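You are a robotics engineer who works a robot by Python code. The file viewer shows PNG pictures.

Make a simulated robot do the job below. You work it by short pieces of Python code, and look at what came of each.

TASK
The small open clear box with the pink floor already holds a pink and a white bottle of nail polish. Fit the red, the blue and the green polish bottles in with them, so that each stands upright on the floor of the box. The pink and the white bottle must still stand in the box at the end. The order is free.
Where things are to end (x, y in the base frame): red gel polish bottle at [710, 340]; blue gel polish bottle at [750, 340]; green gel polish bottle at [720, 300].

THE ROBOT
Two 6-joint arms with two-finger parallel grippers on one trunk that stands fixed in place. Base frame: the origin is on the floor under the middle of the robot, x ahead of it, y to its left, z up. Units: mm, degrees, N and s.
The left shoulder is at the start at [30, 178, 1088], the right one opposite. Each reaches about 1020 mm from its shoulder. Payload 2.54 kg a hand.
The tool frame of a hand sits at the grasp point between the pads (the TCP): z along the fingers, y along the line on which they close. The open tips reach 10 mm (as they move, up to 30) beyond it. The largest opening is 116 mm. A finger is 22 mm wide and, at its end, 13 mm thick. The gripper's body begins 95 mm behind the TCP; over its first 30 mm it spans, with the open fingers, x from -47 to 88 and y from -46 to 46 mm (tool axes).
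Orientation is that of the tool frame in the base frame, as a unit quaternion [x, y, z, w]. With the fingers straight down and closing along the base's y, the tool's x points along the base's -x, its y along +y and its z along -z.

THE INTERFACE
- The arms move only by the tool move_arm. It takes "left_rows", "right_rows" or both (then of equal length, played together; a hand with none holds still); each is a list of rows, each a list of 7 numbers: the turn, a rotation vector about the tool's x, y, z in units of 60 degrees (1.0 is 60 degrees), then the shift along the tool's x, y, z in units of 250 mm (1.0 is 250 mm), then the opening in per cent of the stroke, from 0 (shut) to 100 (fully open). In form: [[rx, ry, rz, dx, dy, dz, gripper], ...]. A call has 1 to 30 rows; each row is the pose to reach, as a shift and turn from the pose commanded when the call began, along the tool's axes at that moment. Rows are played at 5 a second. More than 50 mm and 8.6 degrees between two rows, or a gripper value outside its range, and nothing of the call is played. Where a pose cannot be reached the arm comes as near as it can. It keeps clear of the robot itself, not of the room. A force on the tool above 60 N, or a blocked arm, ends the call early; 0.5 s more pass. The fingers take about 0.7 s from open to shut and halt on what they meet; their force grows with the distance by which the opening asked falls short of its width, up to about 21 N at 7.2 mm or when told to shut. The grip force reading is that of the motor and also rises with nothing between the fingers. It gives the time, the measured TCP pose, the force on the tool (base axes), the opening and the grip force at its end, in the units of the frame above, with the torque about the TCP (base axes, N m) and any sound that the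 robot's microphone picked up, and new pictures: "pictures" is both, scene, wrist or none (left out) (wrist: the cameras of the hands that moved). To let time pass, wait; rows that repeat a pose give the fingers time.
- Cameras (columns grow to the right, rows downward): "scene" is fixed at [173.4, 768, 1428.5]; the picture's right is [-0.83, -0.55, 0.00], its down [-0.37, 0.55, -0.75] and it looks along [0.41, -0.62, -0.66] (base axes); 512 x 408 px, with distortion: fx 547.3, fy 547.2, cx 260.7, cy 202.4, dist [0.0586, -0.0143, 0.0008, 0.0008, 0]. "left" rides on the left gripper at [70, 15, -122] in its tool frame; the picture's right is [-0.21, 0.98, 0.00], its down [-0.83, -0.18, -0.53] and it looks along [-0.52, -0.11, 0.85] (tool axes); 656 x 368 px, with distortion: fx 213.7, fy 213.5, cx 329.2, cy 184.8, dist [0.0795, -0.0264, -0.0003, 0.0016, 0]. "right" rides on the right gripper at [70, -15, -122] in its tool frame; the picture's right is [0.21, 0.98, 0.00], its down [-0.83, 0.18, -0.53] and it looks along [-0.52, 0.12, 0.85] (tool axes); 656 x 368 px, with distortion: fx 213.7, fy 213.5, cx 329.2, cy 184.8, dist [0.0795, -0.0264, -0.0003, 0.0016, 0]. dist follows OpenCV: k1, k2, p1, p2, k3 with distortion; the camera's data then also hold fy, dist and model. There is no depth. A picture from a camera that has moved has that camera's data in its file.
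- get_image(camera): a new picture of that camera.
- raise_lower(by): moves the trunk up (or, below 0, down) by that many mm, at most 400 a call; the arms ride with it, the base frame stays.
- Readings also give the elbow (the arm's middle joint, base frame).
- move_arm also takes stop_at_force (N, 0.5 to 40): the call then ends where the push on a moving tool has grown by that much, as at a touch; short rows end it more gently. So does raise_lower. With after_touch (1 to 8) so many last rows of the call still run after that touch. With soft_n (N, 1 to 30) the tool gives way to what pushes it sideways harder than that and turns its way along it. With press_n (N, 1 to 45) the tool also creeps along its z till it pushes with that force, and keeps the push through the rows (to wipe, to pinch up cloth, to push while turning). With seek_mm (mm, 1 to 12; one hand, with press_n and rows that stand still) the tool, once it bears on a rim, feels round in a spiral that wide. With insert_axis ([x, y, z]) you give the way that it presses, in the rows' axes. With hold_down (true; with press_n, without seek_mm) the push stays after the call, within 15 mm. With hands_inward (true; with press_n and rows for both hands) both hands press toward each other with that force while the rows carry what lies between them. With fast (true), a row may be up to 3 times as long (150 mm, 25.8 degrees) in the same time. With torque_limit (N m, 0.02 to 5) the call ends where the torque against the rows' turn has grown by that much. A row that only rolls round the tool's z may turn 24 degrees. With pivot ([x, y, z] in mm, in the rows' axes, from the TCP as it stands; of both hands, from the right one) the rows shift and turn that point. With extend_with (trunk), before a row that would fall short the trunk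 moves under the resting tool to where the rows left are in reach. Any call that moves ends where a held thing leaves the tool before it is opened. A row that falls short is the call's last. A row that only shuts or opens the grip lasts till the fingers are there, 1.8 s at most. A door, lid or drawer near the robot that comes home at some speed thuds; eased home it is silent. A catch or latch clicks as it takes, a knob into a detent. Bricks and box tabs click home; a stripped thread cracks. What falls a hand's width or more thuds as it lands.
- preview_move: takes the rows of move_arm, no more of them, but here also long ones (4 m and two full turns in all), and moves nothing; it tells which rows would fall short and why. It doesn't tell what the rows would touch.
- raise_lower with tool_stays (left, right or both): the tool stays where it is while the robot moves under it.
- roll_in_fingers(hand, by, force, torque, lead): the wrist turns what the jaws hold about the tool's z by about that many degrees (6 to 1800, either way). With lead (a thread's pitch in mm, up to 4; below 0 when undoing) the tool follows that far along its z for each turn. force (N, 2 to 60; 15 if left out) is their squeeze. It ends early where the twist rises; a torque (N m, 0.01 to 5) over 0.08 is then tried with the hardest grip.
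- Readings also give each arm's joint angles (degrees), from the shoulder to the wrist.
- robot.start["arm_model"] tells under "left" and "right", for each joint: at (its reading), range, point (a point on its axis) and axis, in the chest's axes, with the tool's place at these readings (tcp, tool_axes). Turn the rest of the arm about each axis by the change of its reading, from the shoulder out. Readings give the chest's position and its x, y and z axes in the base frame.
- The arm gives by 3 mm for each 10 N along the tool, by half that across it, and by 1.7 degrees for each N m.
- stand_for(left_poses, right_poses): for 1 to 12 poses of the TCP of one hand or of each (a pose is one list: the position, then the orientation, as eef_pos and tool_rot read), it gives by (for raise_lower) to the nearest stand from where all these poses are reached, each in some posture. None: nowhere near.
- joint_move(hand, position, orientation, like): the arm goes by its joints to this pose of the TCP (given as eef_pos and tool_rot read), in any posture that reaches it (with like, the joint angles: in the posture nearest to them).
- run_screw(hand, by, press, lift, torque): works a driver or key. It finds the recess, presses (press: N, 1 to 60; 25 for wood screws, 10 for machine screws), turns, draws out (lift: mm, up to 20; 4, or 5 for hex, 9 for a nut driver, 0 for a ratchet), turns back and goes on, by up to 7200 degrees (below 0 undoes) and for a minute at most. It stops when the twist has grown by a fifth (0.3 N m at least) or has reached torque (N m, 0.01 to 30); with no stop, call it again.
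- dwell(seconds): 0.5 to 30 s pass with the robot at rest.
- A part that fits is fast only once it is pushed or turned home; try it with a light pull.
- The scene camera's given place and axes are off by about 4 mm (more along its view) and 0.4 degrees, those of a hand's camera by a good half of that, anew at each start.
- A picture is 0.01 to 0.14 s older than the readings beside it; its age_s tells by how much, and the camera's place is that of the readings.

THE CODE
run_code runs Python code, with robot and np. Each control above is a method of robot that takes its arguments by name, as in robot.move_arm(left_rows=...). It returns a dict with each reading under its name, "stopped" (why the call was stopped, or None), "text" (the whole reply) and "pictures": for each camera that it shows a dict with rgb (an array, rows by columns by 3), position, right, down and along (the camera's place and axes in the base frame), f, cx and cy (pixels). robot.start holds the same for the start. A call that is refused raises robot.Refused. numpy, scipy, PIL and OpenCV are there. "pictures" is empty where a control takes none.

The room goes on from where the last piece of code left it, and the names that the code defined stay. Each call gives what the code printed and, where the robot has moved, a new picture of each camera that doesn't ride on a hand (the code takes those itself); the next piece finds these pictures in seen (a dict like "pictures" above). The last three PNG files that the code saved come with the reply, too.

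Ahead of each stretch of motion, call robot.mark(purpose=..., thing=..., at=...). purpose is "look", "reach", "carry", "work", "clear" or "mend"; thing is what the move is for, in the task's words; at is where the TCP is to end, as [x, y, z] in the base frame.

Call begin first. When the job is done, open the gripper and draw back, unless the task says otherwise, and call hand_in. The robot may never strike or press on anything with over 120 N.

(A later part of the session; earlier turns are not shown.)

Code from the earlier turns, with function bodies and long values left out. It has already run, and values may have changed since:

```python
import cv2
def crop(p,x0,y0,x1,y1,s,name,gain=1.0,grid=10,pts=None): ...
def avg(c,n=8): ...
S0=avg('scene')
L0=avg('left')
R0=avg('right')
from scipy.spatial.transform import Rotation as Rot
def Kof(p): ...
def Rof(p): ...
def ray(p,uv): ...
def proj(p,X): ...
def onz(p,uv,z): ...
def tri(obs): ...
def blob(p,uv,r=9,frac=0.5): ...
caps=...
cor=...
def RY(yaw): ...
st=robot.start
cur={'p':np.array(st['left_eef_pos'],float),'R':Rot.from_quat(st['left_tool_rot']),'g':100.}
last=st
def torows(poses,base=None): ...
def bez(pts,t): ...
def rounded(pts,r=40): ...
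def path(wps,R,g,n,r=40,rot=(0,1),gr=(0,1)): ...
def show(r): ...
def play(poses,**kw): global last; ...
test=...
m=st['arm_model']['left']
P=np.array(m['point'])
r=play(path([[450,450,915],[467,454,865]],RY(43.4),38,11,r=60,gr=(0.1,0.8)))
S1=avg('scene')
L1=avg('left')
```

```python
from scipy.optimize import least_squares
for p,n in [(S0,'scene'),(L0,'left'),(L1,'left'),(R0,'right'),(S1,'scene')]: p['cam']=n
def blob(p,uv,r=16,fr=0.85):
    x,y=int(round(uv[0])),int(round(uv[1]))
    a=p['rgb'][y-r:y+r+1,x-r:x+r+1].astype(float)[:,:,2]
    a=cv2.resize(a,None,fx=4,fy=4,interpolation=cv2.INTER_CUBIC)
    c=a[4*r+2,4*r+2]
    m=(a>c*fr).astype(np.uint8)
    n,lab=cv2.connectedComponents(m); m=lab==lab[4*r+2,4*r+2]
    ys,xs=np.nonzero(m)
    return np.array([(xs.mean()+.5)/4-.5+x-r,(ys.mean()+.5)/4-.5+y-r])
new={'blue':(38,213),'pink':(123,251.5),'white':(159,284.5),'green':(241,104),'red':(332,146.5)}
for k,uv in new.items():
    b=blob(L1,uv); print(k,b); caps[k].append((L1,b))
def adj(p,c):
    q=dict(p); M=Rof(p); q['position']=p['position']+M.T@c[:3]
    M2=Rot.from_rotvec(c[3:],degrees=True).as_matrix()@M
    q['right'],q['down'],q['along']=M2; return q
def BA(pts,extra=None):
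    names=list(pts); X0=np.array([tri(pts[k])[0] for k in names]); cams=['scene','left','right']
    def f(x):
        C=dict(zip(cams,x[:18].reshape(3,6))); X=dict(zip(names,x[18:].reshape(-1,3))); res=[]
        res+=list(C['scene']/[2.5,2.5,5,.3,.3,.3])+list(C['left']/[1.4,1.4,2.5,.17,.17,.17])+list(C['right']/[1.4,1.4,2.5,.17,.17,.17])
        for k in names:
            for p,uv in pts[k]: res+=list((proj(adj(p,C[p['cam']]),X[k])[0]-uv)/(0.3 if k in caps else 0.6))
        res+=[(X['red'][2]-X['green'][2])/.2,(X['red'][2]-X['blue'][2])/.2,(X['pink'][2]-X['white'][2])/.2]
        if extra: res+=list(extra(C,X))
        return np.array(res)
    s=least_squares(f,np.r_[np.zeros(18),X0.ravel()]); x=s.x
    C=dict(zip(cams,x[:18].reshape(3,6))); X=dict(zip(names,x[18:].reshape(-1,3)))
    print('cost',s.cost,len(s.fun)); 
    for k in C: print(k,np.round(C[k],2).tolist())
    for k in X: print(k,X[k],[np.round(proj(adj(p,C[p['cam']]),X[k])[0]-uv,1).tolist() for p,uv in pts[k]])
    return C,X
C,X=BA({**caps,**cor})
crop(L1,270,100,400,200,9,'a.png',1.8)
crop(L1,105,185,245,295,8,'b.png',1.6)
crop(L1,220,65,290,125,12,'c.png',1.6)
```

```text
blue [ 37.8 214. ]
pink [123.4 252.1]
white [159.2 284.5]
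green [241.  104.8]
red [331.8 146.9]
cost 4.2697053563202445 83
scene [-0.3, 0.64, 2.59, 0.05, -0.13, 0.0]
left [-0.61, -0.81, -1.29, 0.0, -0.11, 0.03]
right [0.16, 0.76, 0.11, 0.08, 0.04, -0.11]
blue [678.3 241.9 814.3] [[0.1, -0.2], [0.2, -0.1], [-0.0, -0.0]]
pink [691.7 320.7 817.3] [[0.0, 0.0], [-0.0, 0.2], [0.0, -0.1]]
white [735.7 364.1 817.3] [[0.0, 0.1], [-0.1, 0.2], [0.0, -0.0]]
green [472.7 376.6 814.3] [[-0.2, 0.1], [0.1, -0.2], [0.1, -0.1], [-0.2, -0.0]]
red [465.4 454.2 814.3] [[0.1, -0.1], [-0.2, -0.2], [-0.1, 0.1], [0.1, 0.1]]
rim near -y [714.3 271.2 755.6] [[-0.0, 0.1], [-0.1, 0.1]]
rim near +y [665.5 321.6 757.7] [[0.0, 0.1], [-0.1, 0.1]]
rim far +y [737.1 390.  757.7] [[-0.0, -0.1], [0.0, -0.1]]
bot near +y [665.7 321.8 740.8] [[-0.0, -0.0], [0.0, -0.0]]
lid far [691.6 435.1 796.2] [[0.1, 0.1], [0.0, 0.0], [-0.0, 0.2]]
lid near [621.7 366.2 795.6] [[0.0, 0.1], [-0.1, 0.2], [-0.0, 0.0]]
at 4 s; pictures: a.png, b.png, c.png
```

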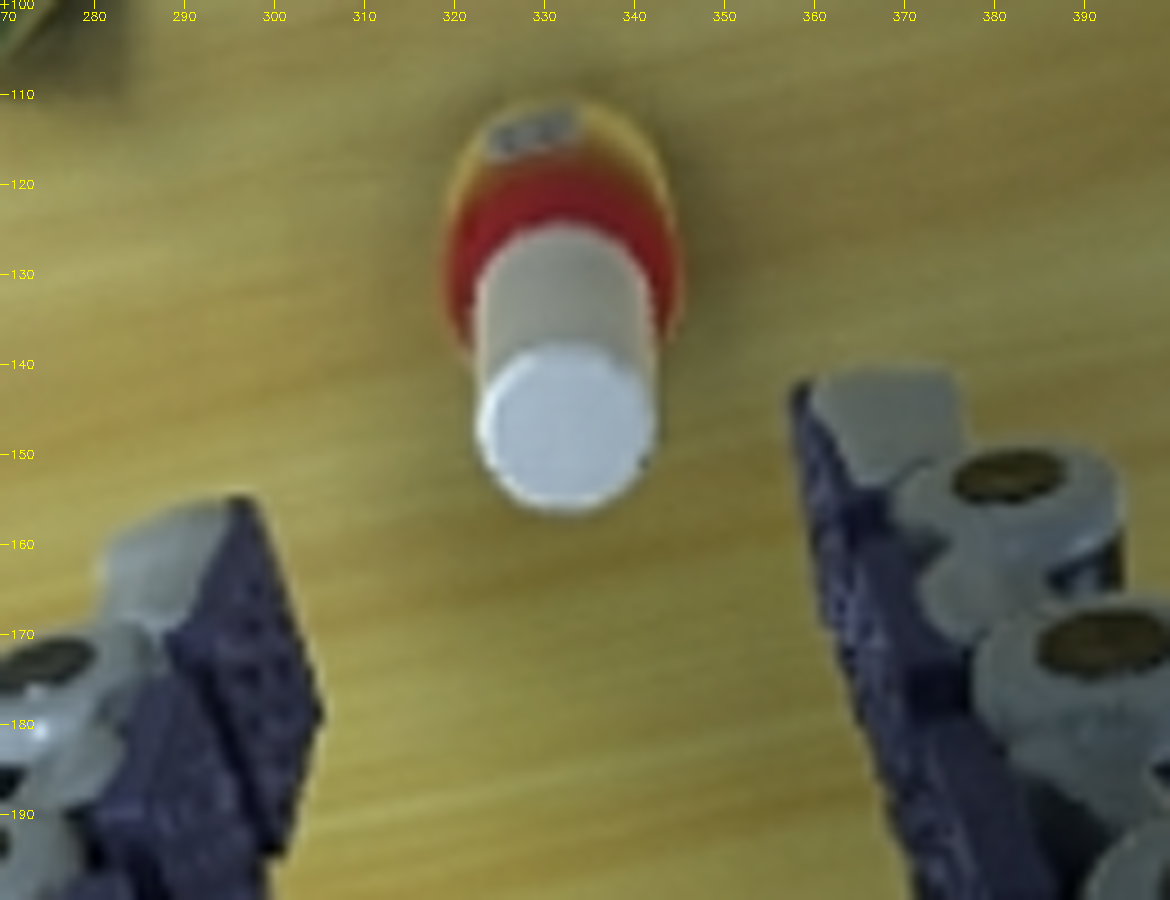

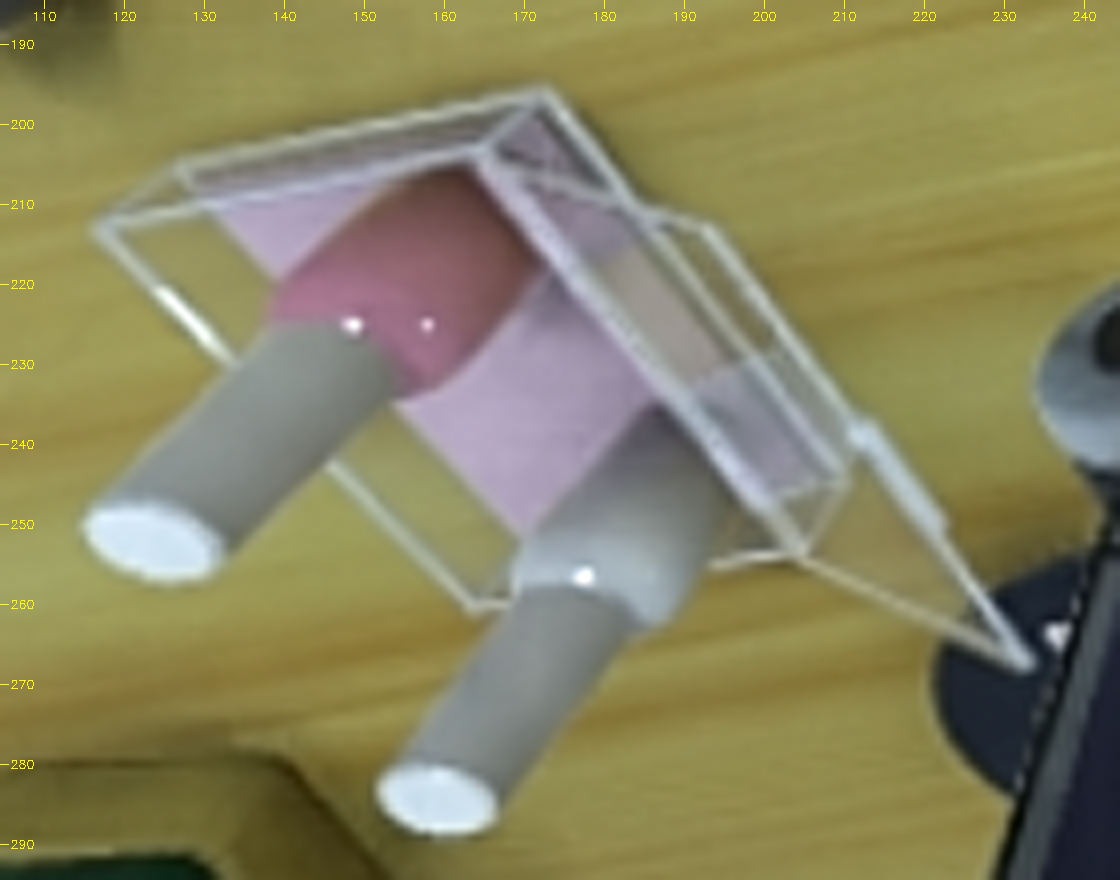

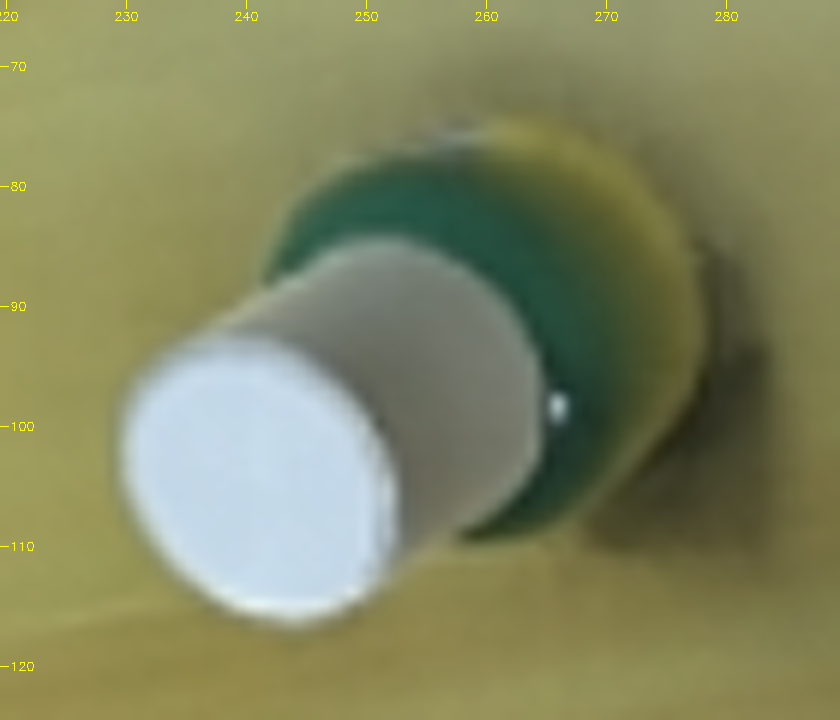

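```python
cor['rim near -y'].append((L1,(116.7,213))); cor['rim near +y'].append((L1,(164,203.5))); cor['rim far +y'].append((L1,(204.7,254)))
cor['bot near +y'].append((L1,(172.5,196.2))); cor['lid far'].append((L1,(233.3,267.7))); cor['lid near'].append((L1,(193,213)))
C,X=BA({**caps,**cor})
La=adj(L1,C['left']); Sa=adj(S1,C['scene'])
print('D',onz(La,(163.7,260.2),757.3))
Rt=Rot.from_quat(last['left_tool_rot']); pt=np.array(last['left_eef_pos'])
def toolray(p,uv,r=None):
    r=r or last;Rt=Rot.from_quat(r['left_tool_rot']); pt=np.array(r['left_eef_pos'])
    o,d=ray(p,uv); return Rt.inv().apply(o-pt),Rt.inv().apply(d)
for uv in [(297.6,154.7),(305.5,179),(357.3,142.3)]:
    o,d=toolray(La,uv)
    print(uv,[o+d*(z-o[2])/d[2] for z in (15,20,25,30)])
for uv in [(198,348),(216,346)]:
    o,d=toolray(Sa,uv); print(uv,[o+d*(y-o[1])/d[1] for y in (22,30,35)])
# cap dims
print('cap top dia',np.linalg.norm(onz(La,(322.5,147),814.3)-onz(La,(342.3,147),814.3)))
def axis_rz(p,uv,c):
    o,d=ray(p,uv); t=-(o[:2]-c[:2])@d[:2]/(d[:2]@d[:2]); q=o+t*d; return np.round([np.linalg.norm(q[:2]-c[:2]),q[2]],1)
for uv in [(200.7,338),(213.5,337.5),(201.2,353),(215.7,352),(198.5,358),(219.5,357),(199.5,369),(220.3,368)]: print(uv,axis_rz(Sa,uv,X['red']))
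for uv in [(318.7,130),(345.5,130),(322.3,135),(342,134)]: print(uv,axis_rz(La,uv,X['red']))
```

```text
cost 4.823559485144657 95
scene [-0.31, 0.81, 2.8, 0.04, -0.13, -0.0]
left [-0.64, -0.76, -1.3, 0.0, -0.12, 0.03]
right [0.13, 0.79, 0.08, 0.07, 0.04, -0.12]
blue [678.3 241.9 814.4] [[0.1, -0.2], [0.2, -0.1], [-0.0, 0.0]]
pink [691.7 320.7 817.4] [[0.0, 0.0], [-0.0, 0.2], [0.0, -0.1]]
white [735.7 364.2 817.4] [[0.0, 0.1], [-0.1, 0.2], [0.0, -0.0]]
green [472.7 376.6 814.3] [[-0.2, 0.1], [0.1, -0.2], [0.1, -0.0], [-0.2, -0.0]]
red [465.5 454.2 814.4] [[0.0, -0.0], [-0.2, -0.2], [-0.1, 0.1], [0.1, 0.1]]
rim near -y [713.5 272.2 756.9] [[-0.1, 0.1], [0.1, 0.3], [-0.0, -0.2]]
rim near +y [665.8 321.2 757.6] [[0.0, -0.1], [-0.2, 0.1], [0.1, -0.0]]
rim far +y [736.1 390.7 758.9] [[-0.0, -0.0], [0.3, 0.0], [-0.1, -0.1]]
bot near +y [665.8 321.6 740.9] [[0.0, -0.1], [-0.0, -0.0], [0.1, -0.0]]
lid far [691.6 435.  796.2] [[0.2, 0.1], [-0.0, 0.0], [-0.1, 0.2], [0.1, 0.1]]
lid near [621.7 365.9 795.6] [[0.2, 0.1], [-0.2, 0.2], [-0.1, -0.1], [0.1, 0.2]]
D [783.  340.9 757.3]
(297.6, 154.7) [array([ 15.6, -19.8,  15. ]), array([ 13.6, -21.1,  20. ]), array([ 11.5, -22.3,  25. ]), array([  9.5, -23.6,  30. ])]
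(305.5, 179) [array([ -4.4, -19.8,  15. ]), array([ -7.2, -21.1,  20. ]), array([ -9.9, -22.3,  25. ]), array([-12.7, -23.6,  30. ])]
(357.3, 142.3) [array([15.6, 21.7, 15. ]), array([13.6, 22. , 20. ]), array([11.6, 22.3, 25. ]), array([ 9.5, 22.6, 30. ])]
(198, 348) [array([-12. ,  22. ,  43.2]), array([-11.8,  30. ,  31.4]), array([-11.7,  35. ,  24. ])]
(216, 346) [array([10.8, 22. , 44.8]), array([10.6, 30. , 33. ]), array([10.4, 35. , 25.6])]
cap top dia 17.11961479851112
(200.7, 338) [  8.3 815.5]
(213.5, 337.5) [  8.3 812.7]
(201.2, 353) [ 10.  781.7]
(215.7, 352) [  9.5 779.1]
(198.5, 358) [ 14.4 771.3]
(219.5, 357) [ 14.  766.3]
(199.5, 369) [ 14.9 744.4]
(220.3, 368) [ 13.9 739.1]
(318.7, 130) [ 13.1 774.2]
(345.5, 130) [ 14.3 779. ]
(322.3, 135) [  9.1 786. ]
(342, 134) [ 10.2 786.3]
at 4 s; pictures: none, as the robot has not moved
```

```python
def sync():
    cur.update(p=np.array(last['left_eef_pos'],float),R=Rot.from_quat(last['left_tool_rot']))
sync()
G=[465.5,454.2,819]
robot.mark(purpose='reach',thing='red gel polish bottle',at=G)
ps=path([G],RY(43.4),30,5)
ps+=[(G,RY(43.4),22),(G,RY(43.4),0)]
r=play(ps)
S2=avg('scene');L2=avg('left');S2['cam']='scene';L2['cam']='left';r2=r
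crop(L2,250,90,410,250,6,'a.png',1.6)
crop(S2,160,280,270,400,8,'b.png',1.8)
```

```text
t 5.8 pos [465.8, 454.2, 819.9] rpy [0.0, 0.0, 43.43] F [-0.4, 0.1, 0.0] T [0.01, 0.0, 0.02] open 18.4 gf 20.7 stopped None
at 6 s; pictures: scene, a.png, b.png
```

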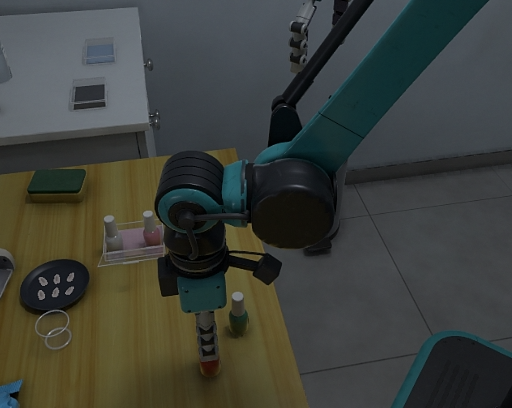

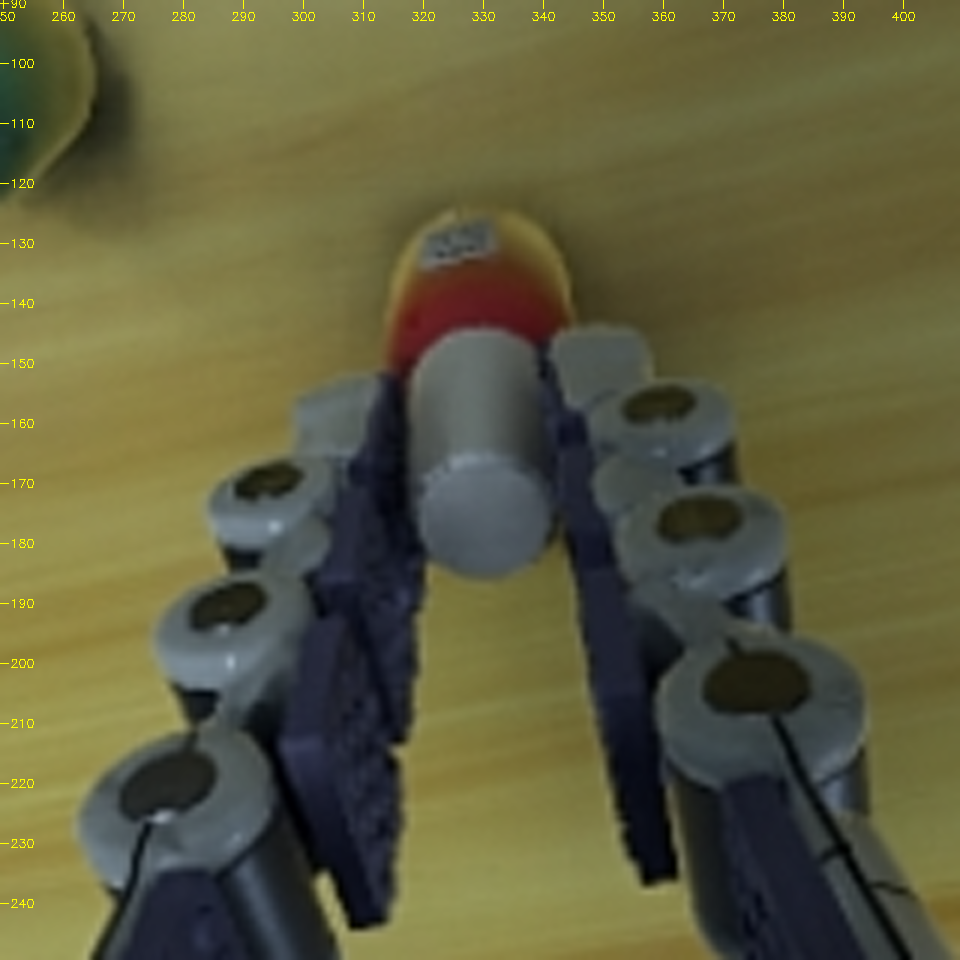

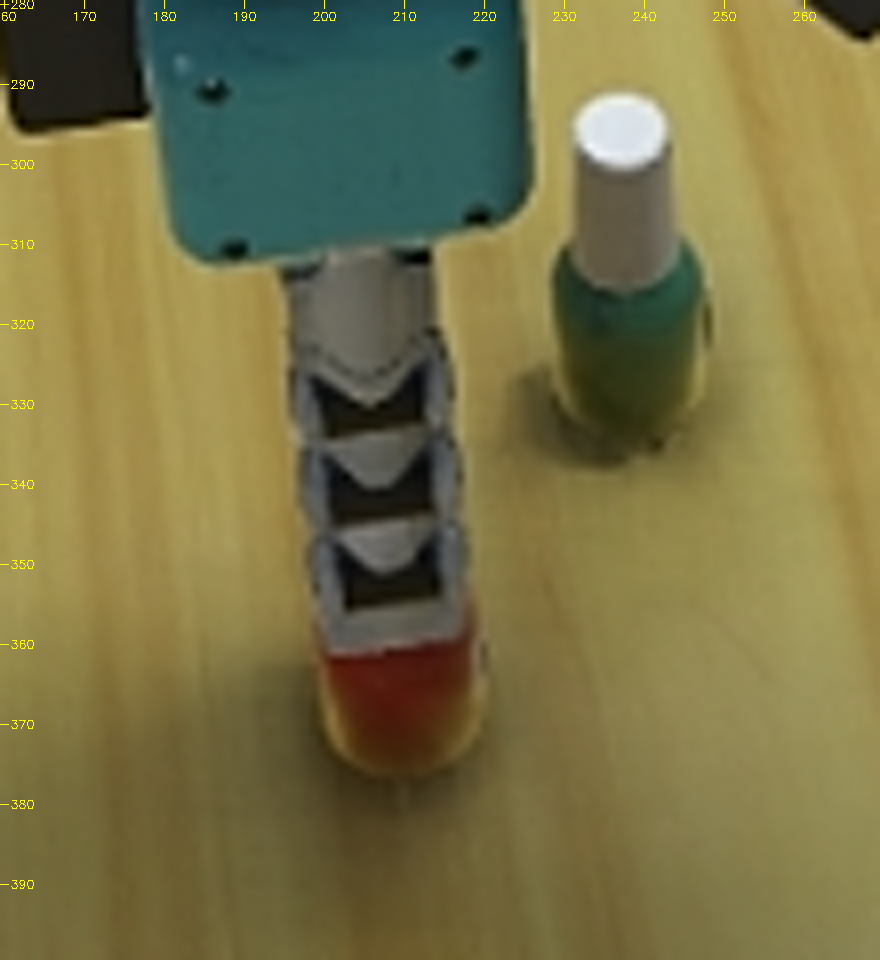

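```python
La=adj(L2,C['left'])
o,d=toolray(La,(330.5,175.3)); print('cap in tool',o+d*(5.5-o[2])/d[2])
sync()
T=[713.7,342.4,905]
robot.mark(purpose='carry',thing='red gel polish bottle',at=T)
r=play(path([[466,454,915],[690,353,918],T],RY(44.7),0,16,r=60))
S3=avg('scene');L3=avg('left');S3['cam']='scene';L3['cam']='left';r3=r
crop(L3,250,70,410,230,7,'a.png',1.6)
crop(S3,80,150,210,280,8,'b.png',1.8)
crop(L3,0,0,656,368,2,'c.png',1.6,grid=50)
```

```text
cap in tool [1.2 2.  5.5]
t 9.5 pos [713.1, 341.5, 905.0] rpy [-0.15, -0.06, 44.41] F [-0.4, -0.6, -0.3] T [-0.03, 0.02, -0.01] open 18.4 gf 20.9 stopped None
at 10 s; pictures: scene, a.png, b.png, c.png
```

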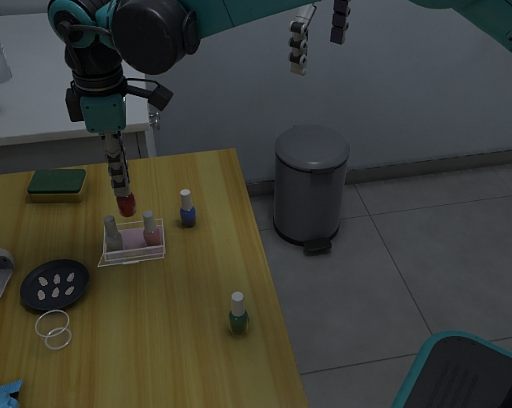

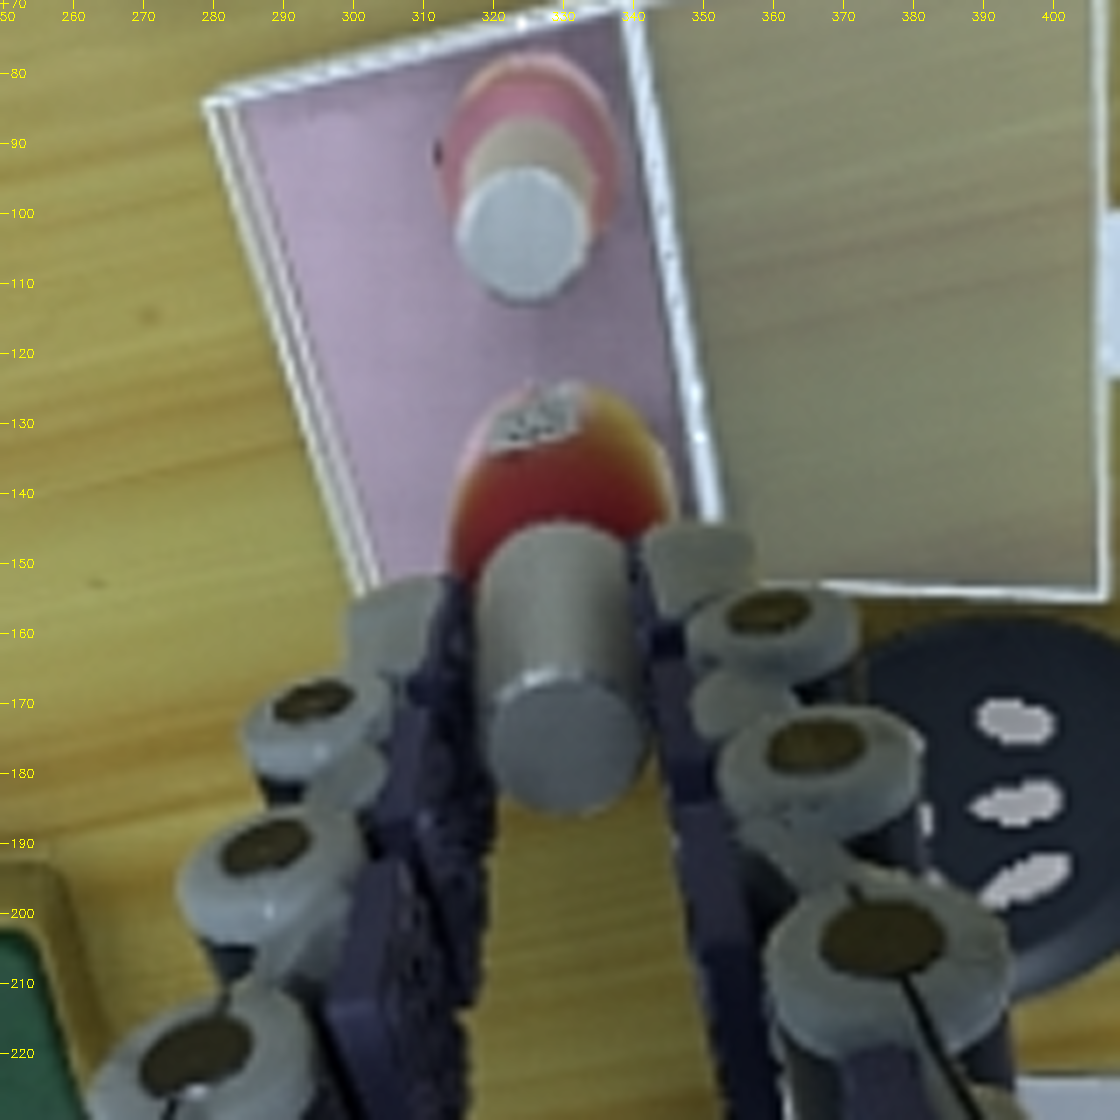

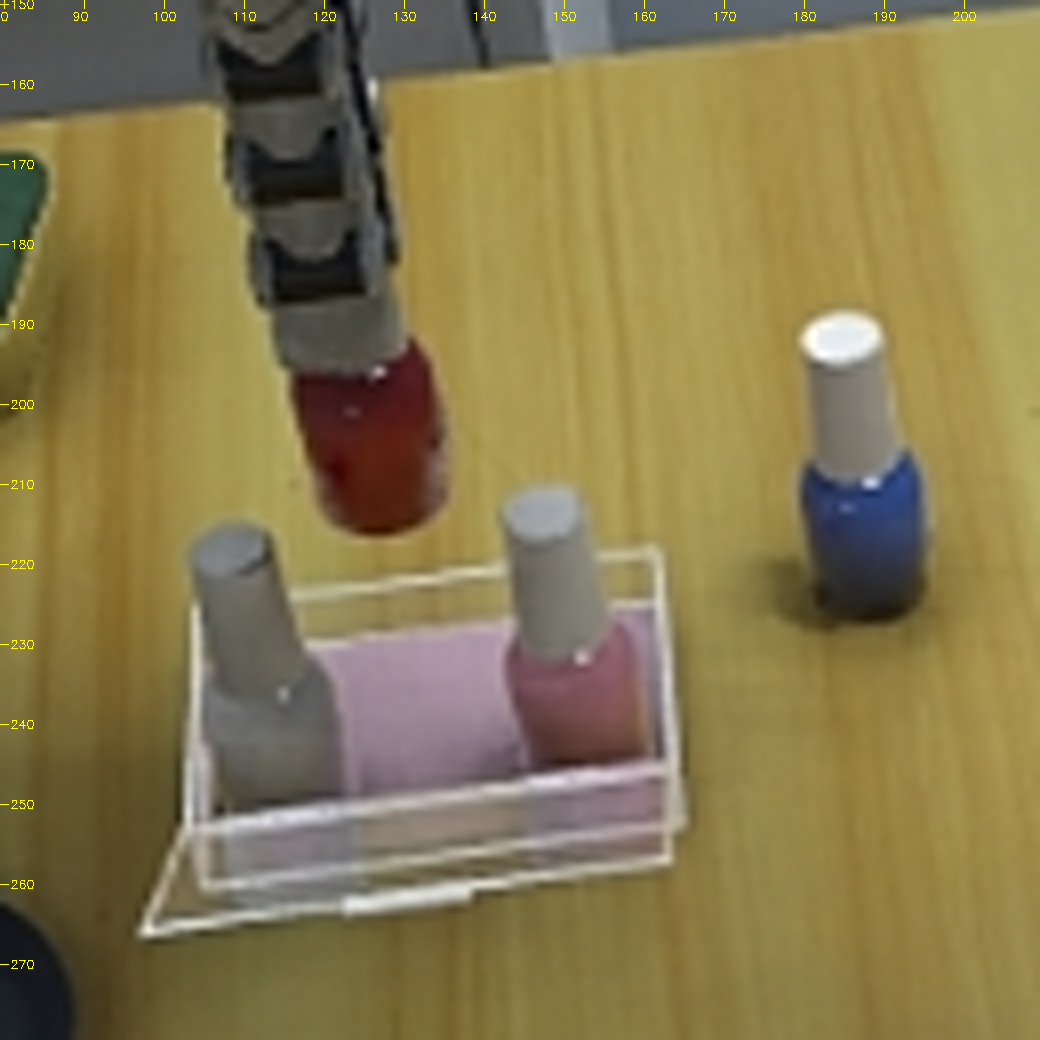

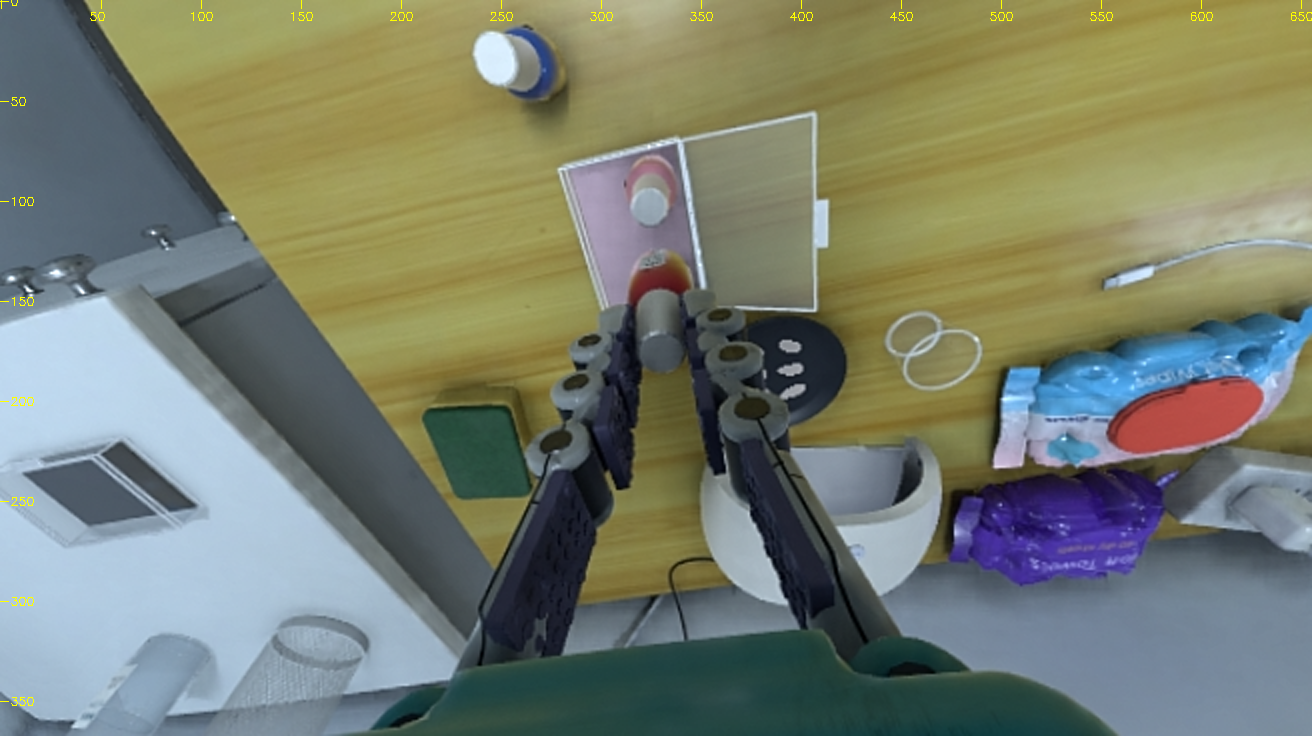

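```python
for k,uv in {'pink':(324,103),'blue':(247,29)}.items():
    b=blob(L3,uv,r=18,fr=0.88); print(k,b); caps[k].append((L3,b))
cor['rim near -y'].append((L3,(279.2,84.2))); cor['lid far'].append((L3,(407,154.8)));cor['lid near'].append((L3,(406.3,56.5)));cor['rim near +y'].append((L3,(339.2,70.3)))
C,X=BA({**caps,**cor})
La=adj(L3,C['left']);Sa=adj(S3,C['scene'])
def circ(c,r,z,n=24,ax=None):
    t=np.linspace(0,2*np.pi,n,endpoint=False); return np.c_[c[0]+r*np.cos(t),c[1]+r*np.sin(t),np.full(n,z)]
def bottle(c,ztop): return np.vstack([circ(c,8.4,ztop),circ(c,9.6,ztop-34),circ(c,14,ztop-44,36),circ(c,14,ztop-72,36)])
pt=np.array(last['left_eef_pos'])
pts=np.vstack([bottle(pt,pt[2]-5.5),bottle(X['pink'],X['pink'][2])])
crop(L3,290,65,370,195,9,'a.png',1.6,pts=proj(La,pts))
crop(S3,90,175,175,270,11,'b.png',1.8,pts=proj(Sa,np.vstack([pts,bottle(X['white'],X['white'][2])])))
```

```text
pink [316.7 104.5]
blue [247.2  28.6]
cost 36.59652012341967 107
scene [-0.45, -0.89, 0.56, 0.25, -0.08, 0.06]
left [-0.54, -0.35, 0.48, -0.18, -0.24, -0.1]
right [0.06, 0.68, 0.83, 0.04, 0.09, -0.13]
blue [677.7 243.7 812.5] [[0.5, 0.2], [0.5, 0.1], [0.3, 0.4], [-0.4, -0.2]]
pink [696.9 318.8 811.4] [[-0.2, -0.3], [-0.7, 0.2], [-0.7, -0.7], [0.9, 0.7]]
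white [741.  363.7 811.5] [[-0.5, 0.1], [-0.3, 0.0], [-0.0, -0.5]]
green [473.1 377.4 812.4] [[-0.2, -0.0], [0.2, -0.2], [0.1, -0.0], [-0.2, -0.0]]
red [465.9 455.2 812.5] [[0.1, -0.2], [-0.1, -0.3], [-0.1, 0.1], [0.2, 0.1]]
rim near -y [712.4 274.3 755.6] [[0.5, 0.3], [0.5, 0.5], [0.4, 0.4], [-0.4, -0.3]]
rim near +y [664.6 323.7 757.1] [[0.4, 0.1], [0.3, 0.4], [0.8, 0.8], [-0.7, -0.6]]
rim far +y [739.  391.2 754.3] [[-0.0, 0.0], [0.2, -0.0], [-0.1, -0.1]]
bot near +y [668.1 321.7 736.3] [[0.0, -0.1], [-0.2, -0.0], [0.1, 0.1]]
lid far [693.1 436.2 793.4] [[0.3, 0.1], [0.2, 0.1], [-0.3, 0.1], [0.2, 0.4], [-0.1, -0.2]]
lid near [622.5 367.2 793.3] [[0.2, 0.2], [0.0, 0.3], [0.1, -0.1], [0.5, 0.6], [-0.5, -0.4]]
at 10 s; pictures: a.png, b.png
```

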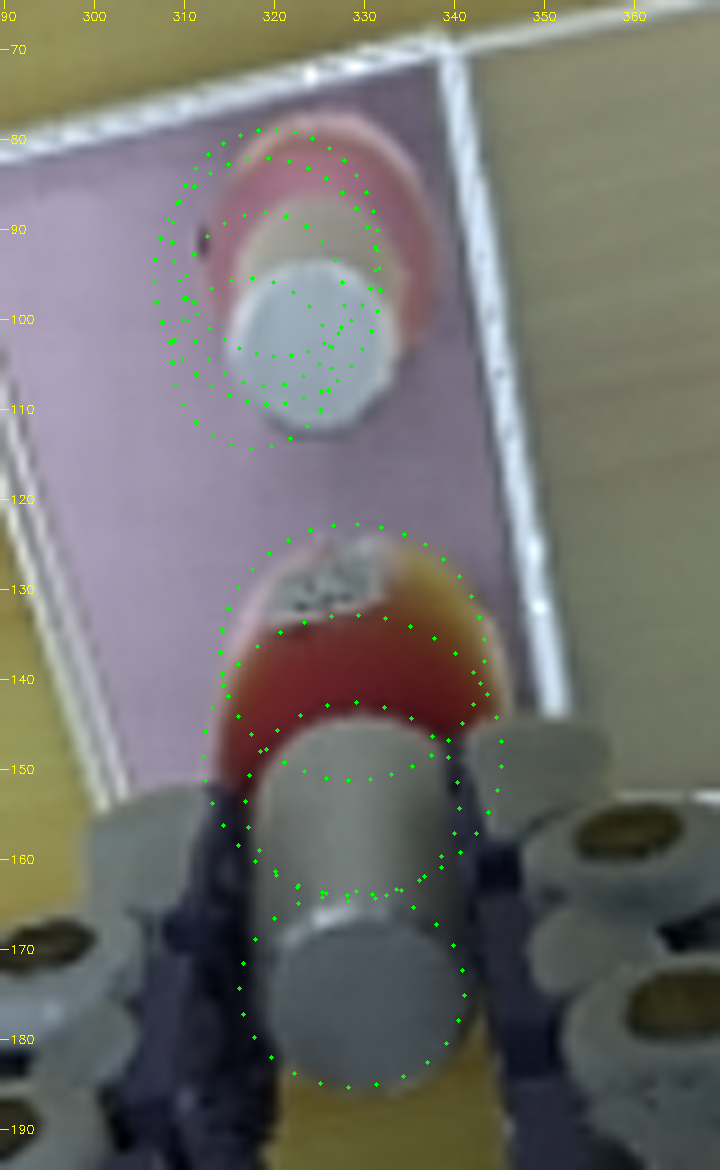

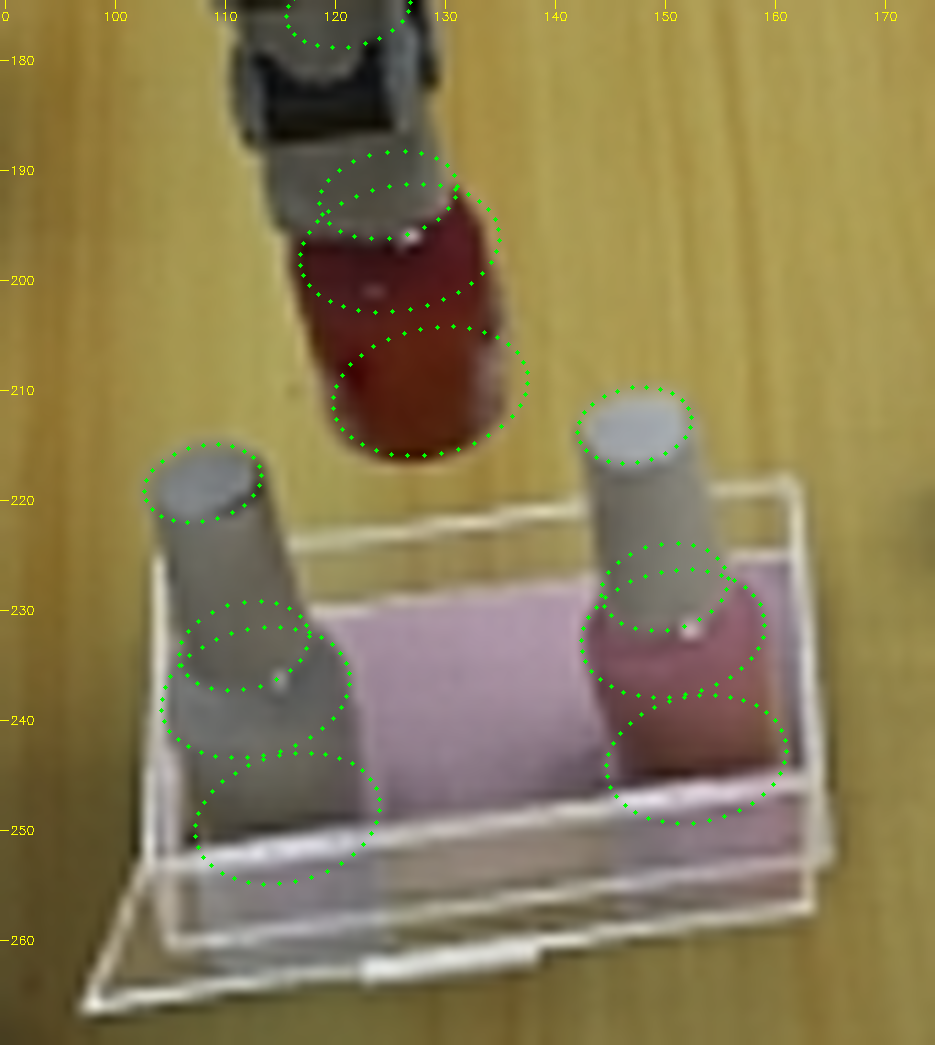

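```python
caps['pink'][-1]=(L3,np.array([324.2,102.8]))
def extra(C,X):
    La=adj(L2,C['left']); out=[]
    o,d=toolray(La,(316,151.8),r2); a=o+d*(28-o[2])/d[2]
    o,d=toolray(La,(339.3,146.8),r2); b=o+d*(28-o[2])/d[2]
    return [(a[1]+b[1])/2/0.5]
C,X=BA({**caps,**cor},extra); print(extra(C,X))
La=adj(L3,C['left']);Sa=adj(S3,C['scene'])
pts=np.vstack([bottle(pt,pt[2]-5.5),bottle(X['pink'],X['pink'][2])])
crop(L3,290,65,370,195,9,'a.png',1.6,pts=proj(La,pts))
crop(S3,90,175,175,270,11,'b.png',1.8,pts=proj(Sa,np.vstack([pts,bottle(X['white'],X['white'][2])])))
print((X['pink']+X['white'])/2)
```

```text
cost 11.066803906349206 108
scene [-0.42, -0.2, 5.01, 0.09, -0.06, 0.05]
left [-2.29, -0.21, -0.95, 0.02, -0.31, 0.11]
right [-0.41, 1.24, 0.4, 0.1, 0.09, -0.15]
blue [679.  242.5 814.3] [[0.1, -0.1], [0.3, -0.2], [-0.0, -0.1], [-0.1, 0.1]]
pink [691.9 321.2 817.8] [[0.1, 0.1], [0.0, 0.1], [-0.0, -0.1], [0.0, 0.1]]
white [735.9 364.6 817.8] [[0.0, 0.1], [-0.1, 0.1], [0.0, 0.1]]
green [474.  376.1 814.3] [[-0.1, -0.0], [0.2, 0.0], [0.1, 0.0], [-0.1, -0.1]]
red [466.7 453.7 814.3] [[0.1, -0.1], [-0.3, 0.0], [-0.0, 0.0], [0.2, 0.1]]
rim near -y [713.5 273.4 757.8] [[-0.1, 0.2], [0.3, 0.3], [0.0, -0.0], [-0.2, -0.2]]
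rim near +y [665.8 322.5 759. ] [[-0.1, -0.0], [0.1, 0.3], [0.4, 0.4], [-0.4, -0.5]]
rim far +y [736.4 391.1 759.4] [[-0.0, -0.0], [0.2, 0.0], [-0.1, -0.1]]
bot near +y [666.5 322.  741.2] [[-0.0, -0.1], [-0.0, 0.0], [0.1, -0.0]]
lid far [693.5 434.9 795.5] [[-0.3, 0.1], [-0.2, -0.0], [-0.3, 0.2], [-0.1, -0.1], [0.3, -0.1]]
lid near [623.4 365.8 795.1] [[-0.1, 0.1], [-0.2, 0.2], [-0.2, 0.1], [0.2, 0.2], [0.0, -0.2]]
[np.float64(1.3527159349258344)]
[713.9 342.9 817.8]
at 10 s; pictures: a.png, b.png
```

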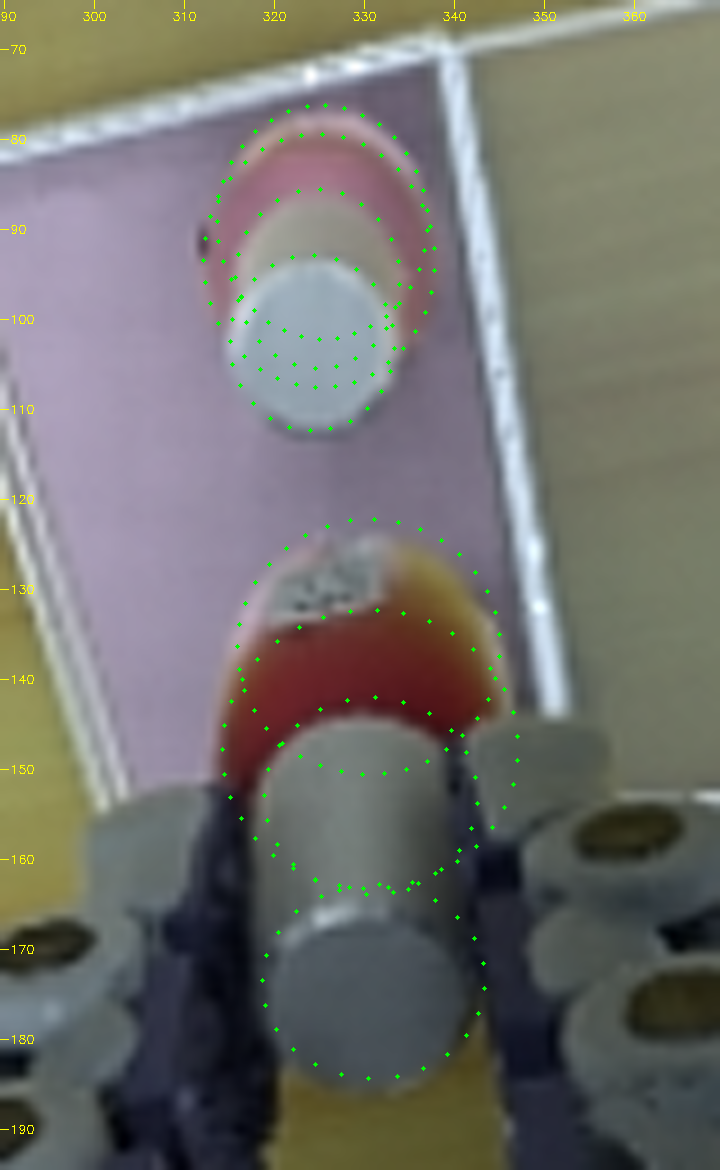

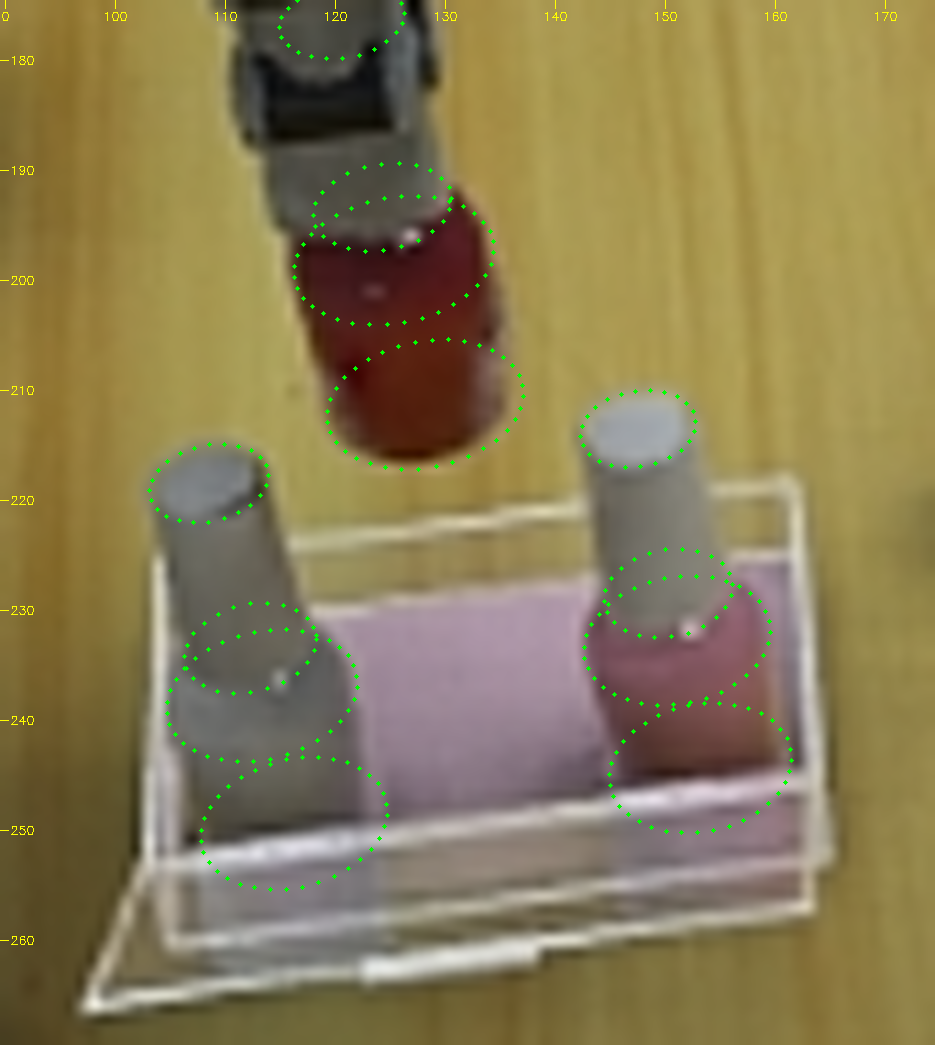

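```python
sync()
T=[713.3,341.9,822.5]
robot.mark(purpose='carry',thing='red gel polish bottle',at=T)
r=play(path([[713.3,341.9,858]],RY(44.6),0,5))
sync()
r=play(path([T],RY(44.6),0,9),stop_at_force=2.5)
S4=avg('scene');L4=avg('left');S4['cam']='scene';L4['cam']='left';r4=r
crop(L4,250,50,410,210,7,'a.png',1.6)
crop(S4,80,170,210,280,8,'b.png',1.8)
```

```text
t 11.0 pos [713.7, 342.4, 858.5] rpy [-0.21, 0.09, 44.92] F [-0.4, 1.1, 0.0] T [-0.01, 0.02, -0.02] open 18.4 gf 21.4 stopped None
t 13.7 pos [713.3, 342.6, 822.2] rpy [0.21, -0.09, 44.31] F [-0.3, -0.6, 0.9] T [0.01, 0.0, -0.01] open 18.4 gf 20.7 stopped stopped in row 9 (left hand): the force on the tool changed by as much as was asked; the commanded pose now lies on the row's line, as far along as the tool got
at 14 s; pictures: scene, a.png, b.png
```

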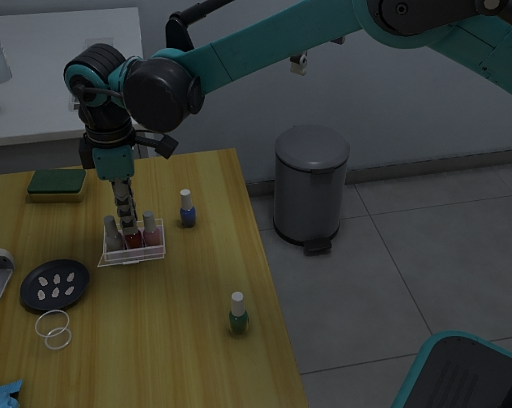

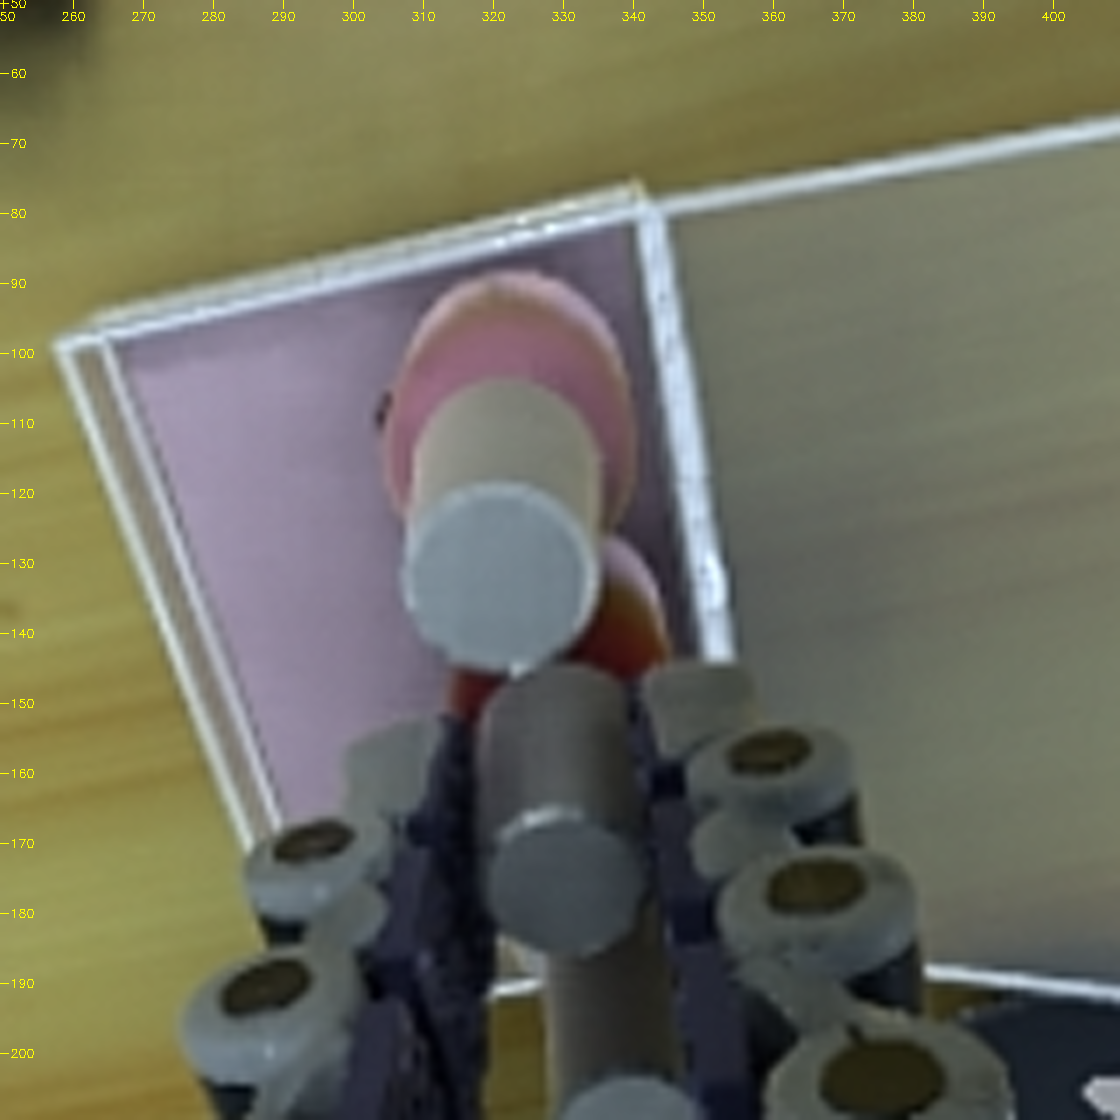

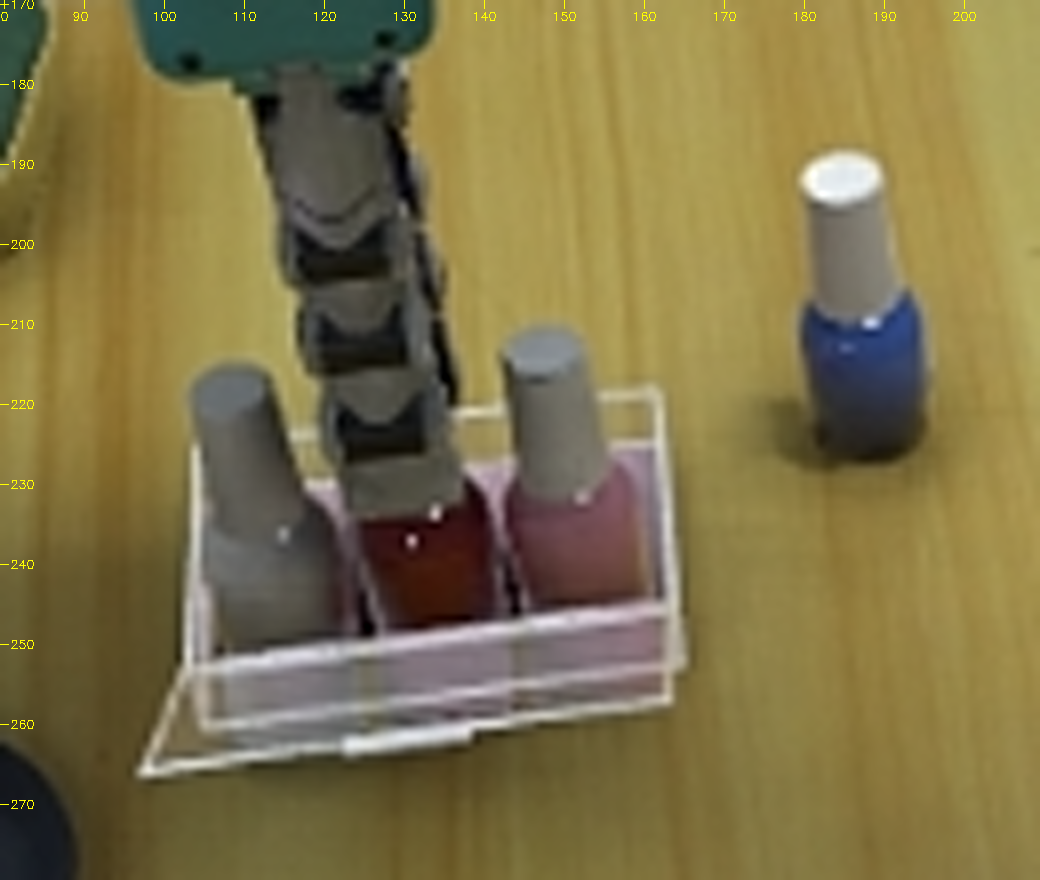

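```python
sync()
p0=cur['p'].copy()
robot.mark(purpose='clear',thing='red gel polish bottle',at=[p0[0],p0[1],862])
cur['g']=29
r=play([(p0,cur['R'],29)]+path([[p0[0],p0[1],862]],RY(44.4),29,4))
sync()
robot.mark(purpose='reach',thing='blue gel polish bottle',at=[679,242.5,858])
r=play(path([[705,320,880],[680,246,880],[679,242.5,858]],RY(0),33,8,r=40))
S5=avg('scene');L5=avg('left');S5['cam']='scene';L5['cam']='left';r5=r
La=adj(L5,C['left'])
crop(L5,270,80,490,230,5,'a.png',1.6,pts=proj(La,np.array([X['blue'],X['pink'],X['white']])))
crop(S5,80,150,210,280,8,'b.png',1.8)
```

```text
t 15.4 pos [712.2, 341.4, 862.3] rpy [0.15, 0.06, 44.31] F [-0.1, -0.3, 0.1] T [-0.02, -0.01, 0.04] open 33.0 gf 0.1 stopped None
t 17.6 pos [680.2, 241.9, 858.8] rpy [0.11, -0.0, 0.34] F [0.0, 0.6, -0.1] T [-0.03, 0.02, 0.02] open 39.2 gf 0.0 stopped None
at 18 s; pictures: scene, a.png, b.png
```

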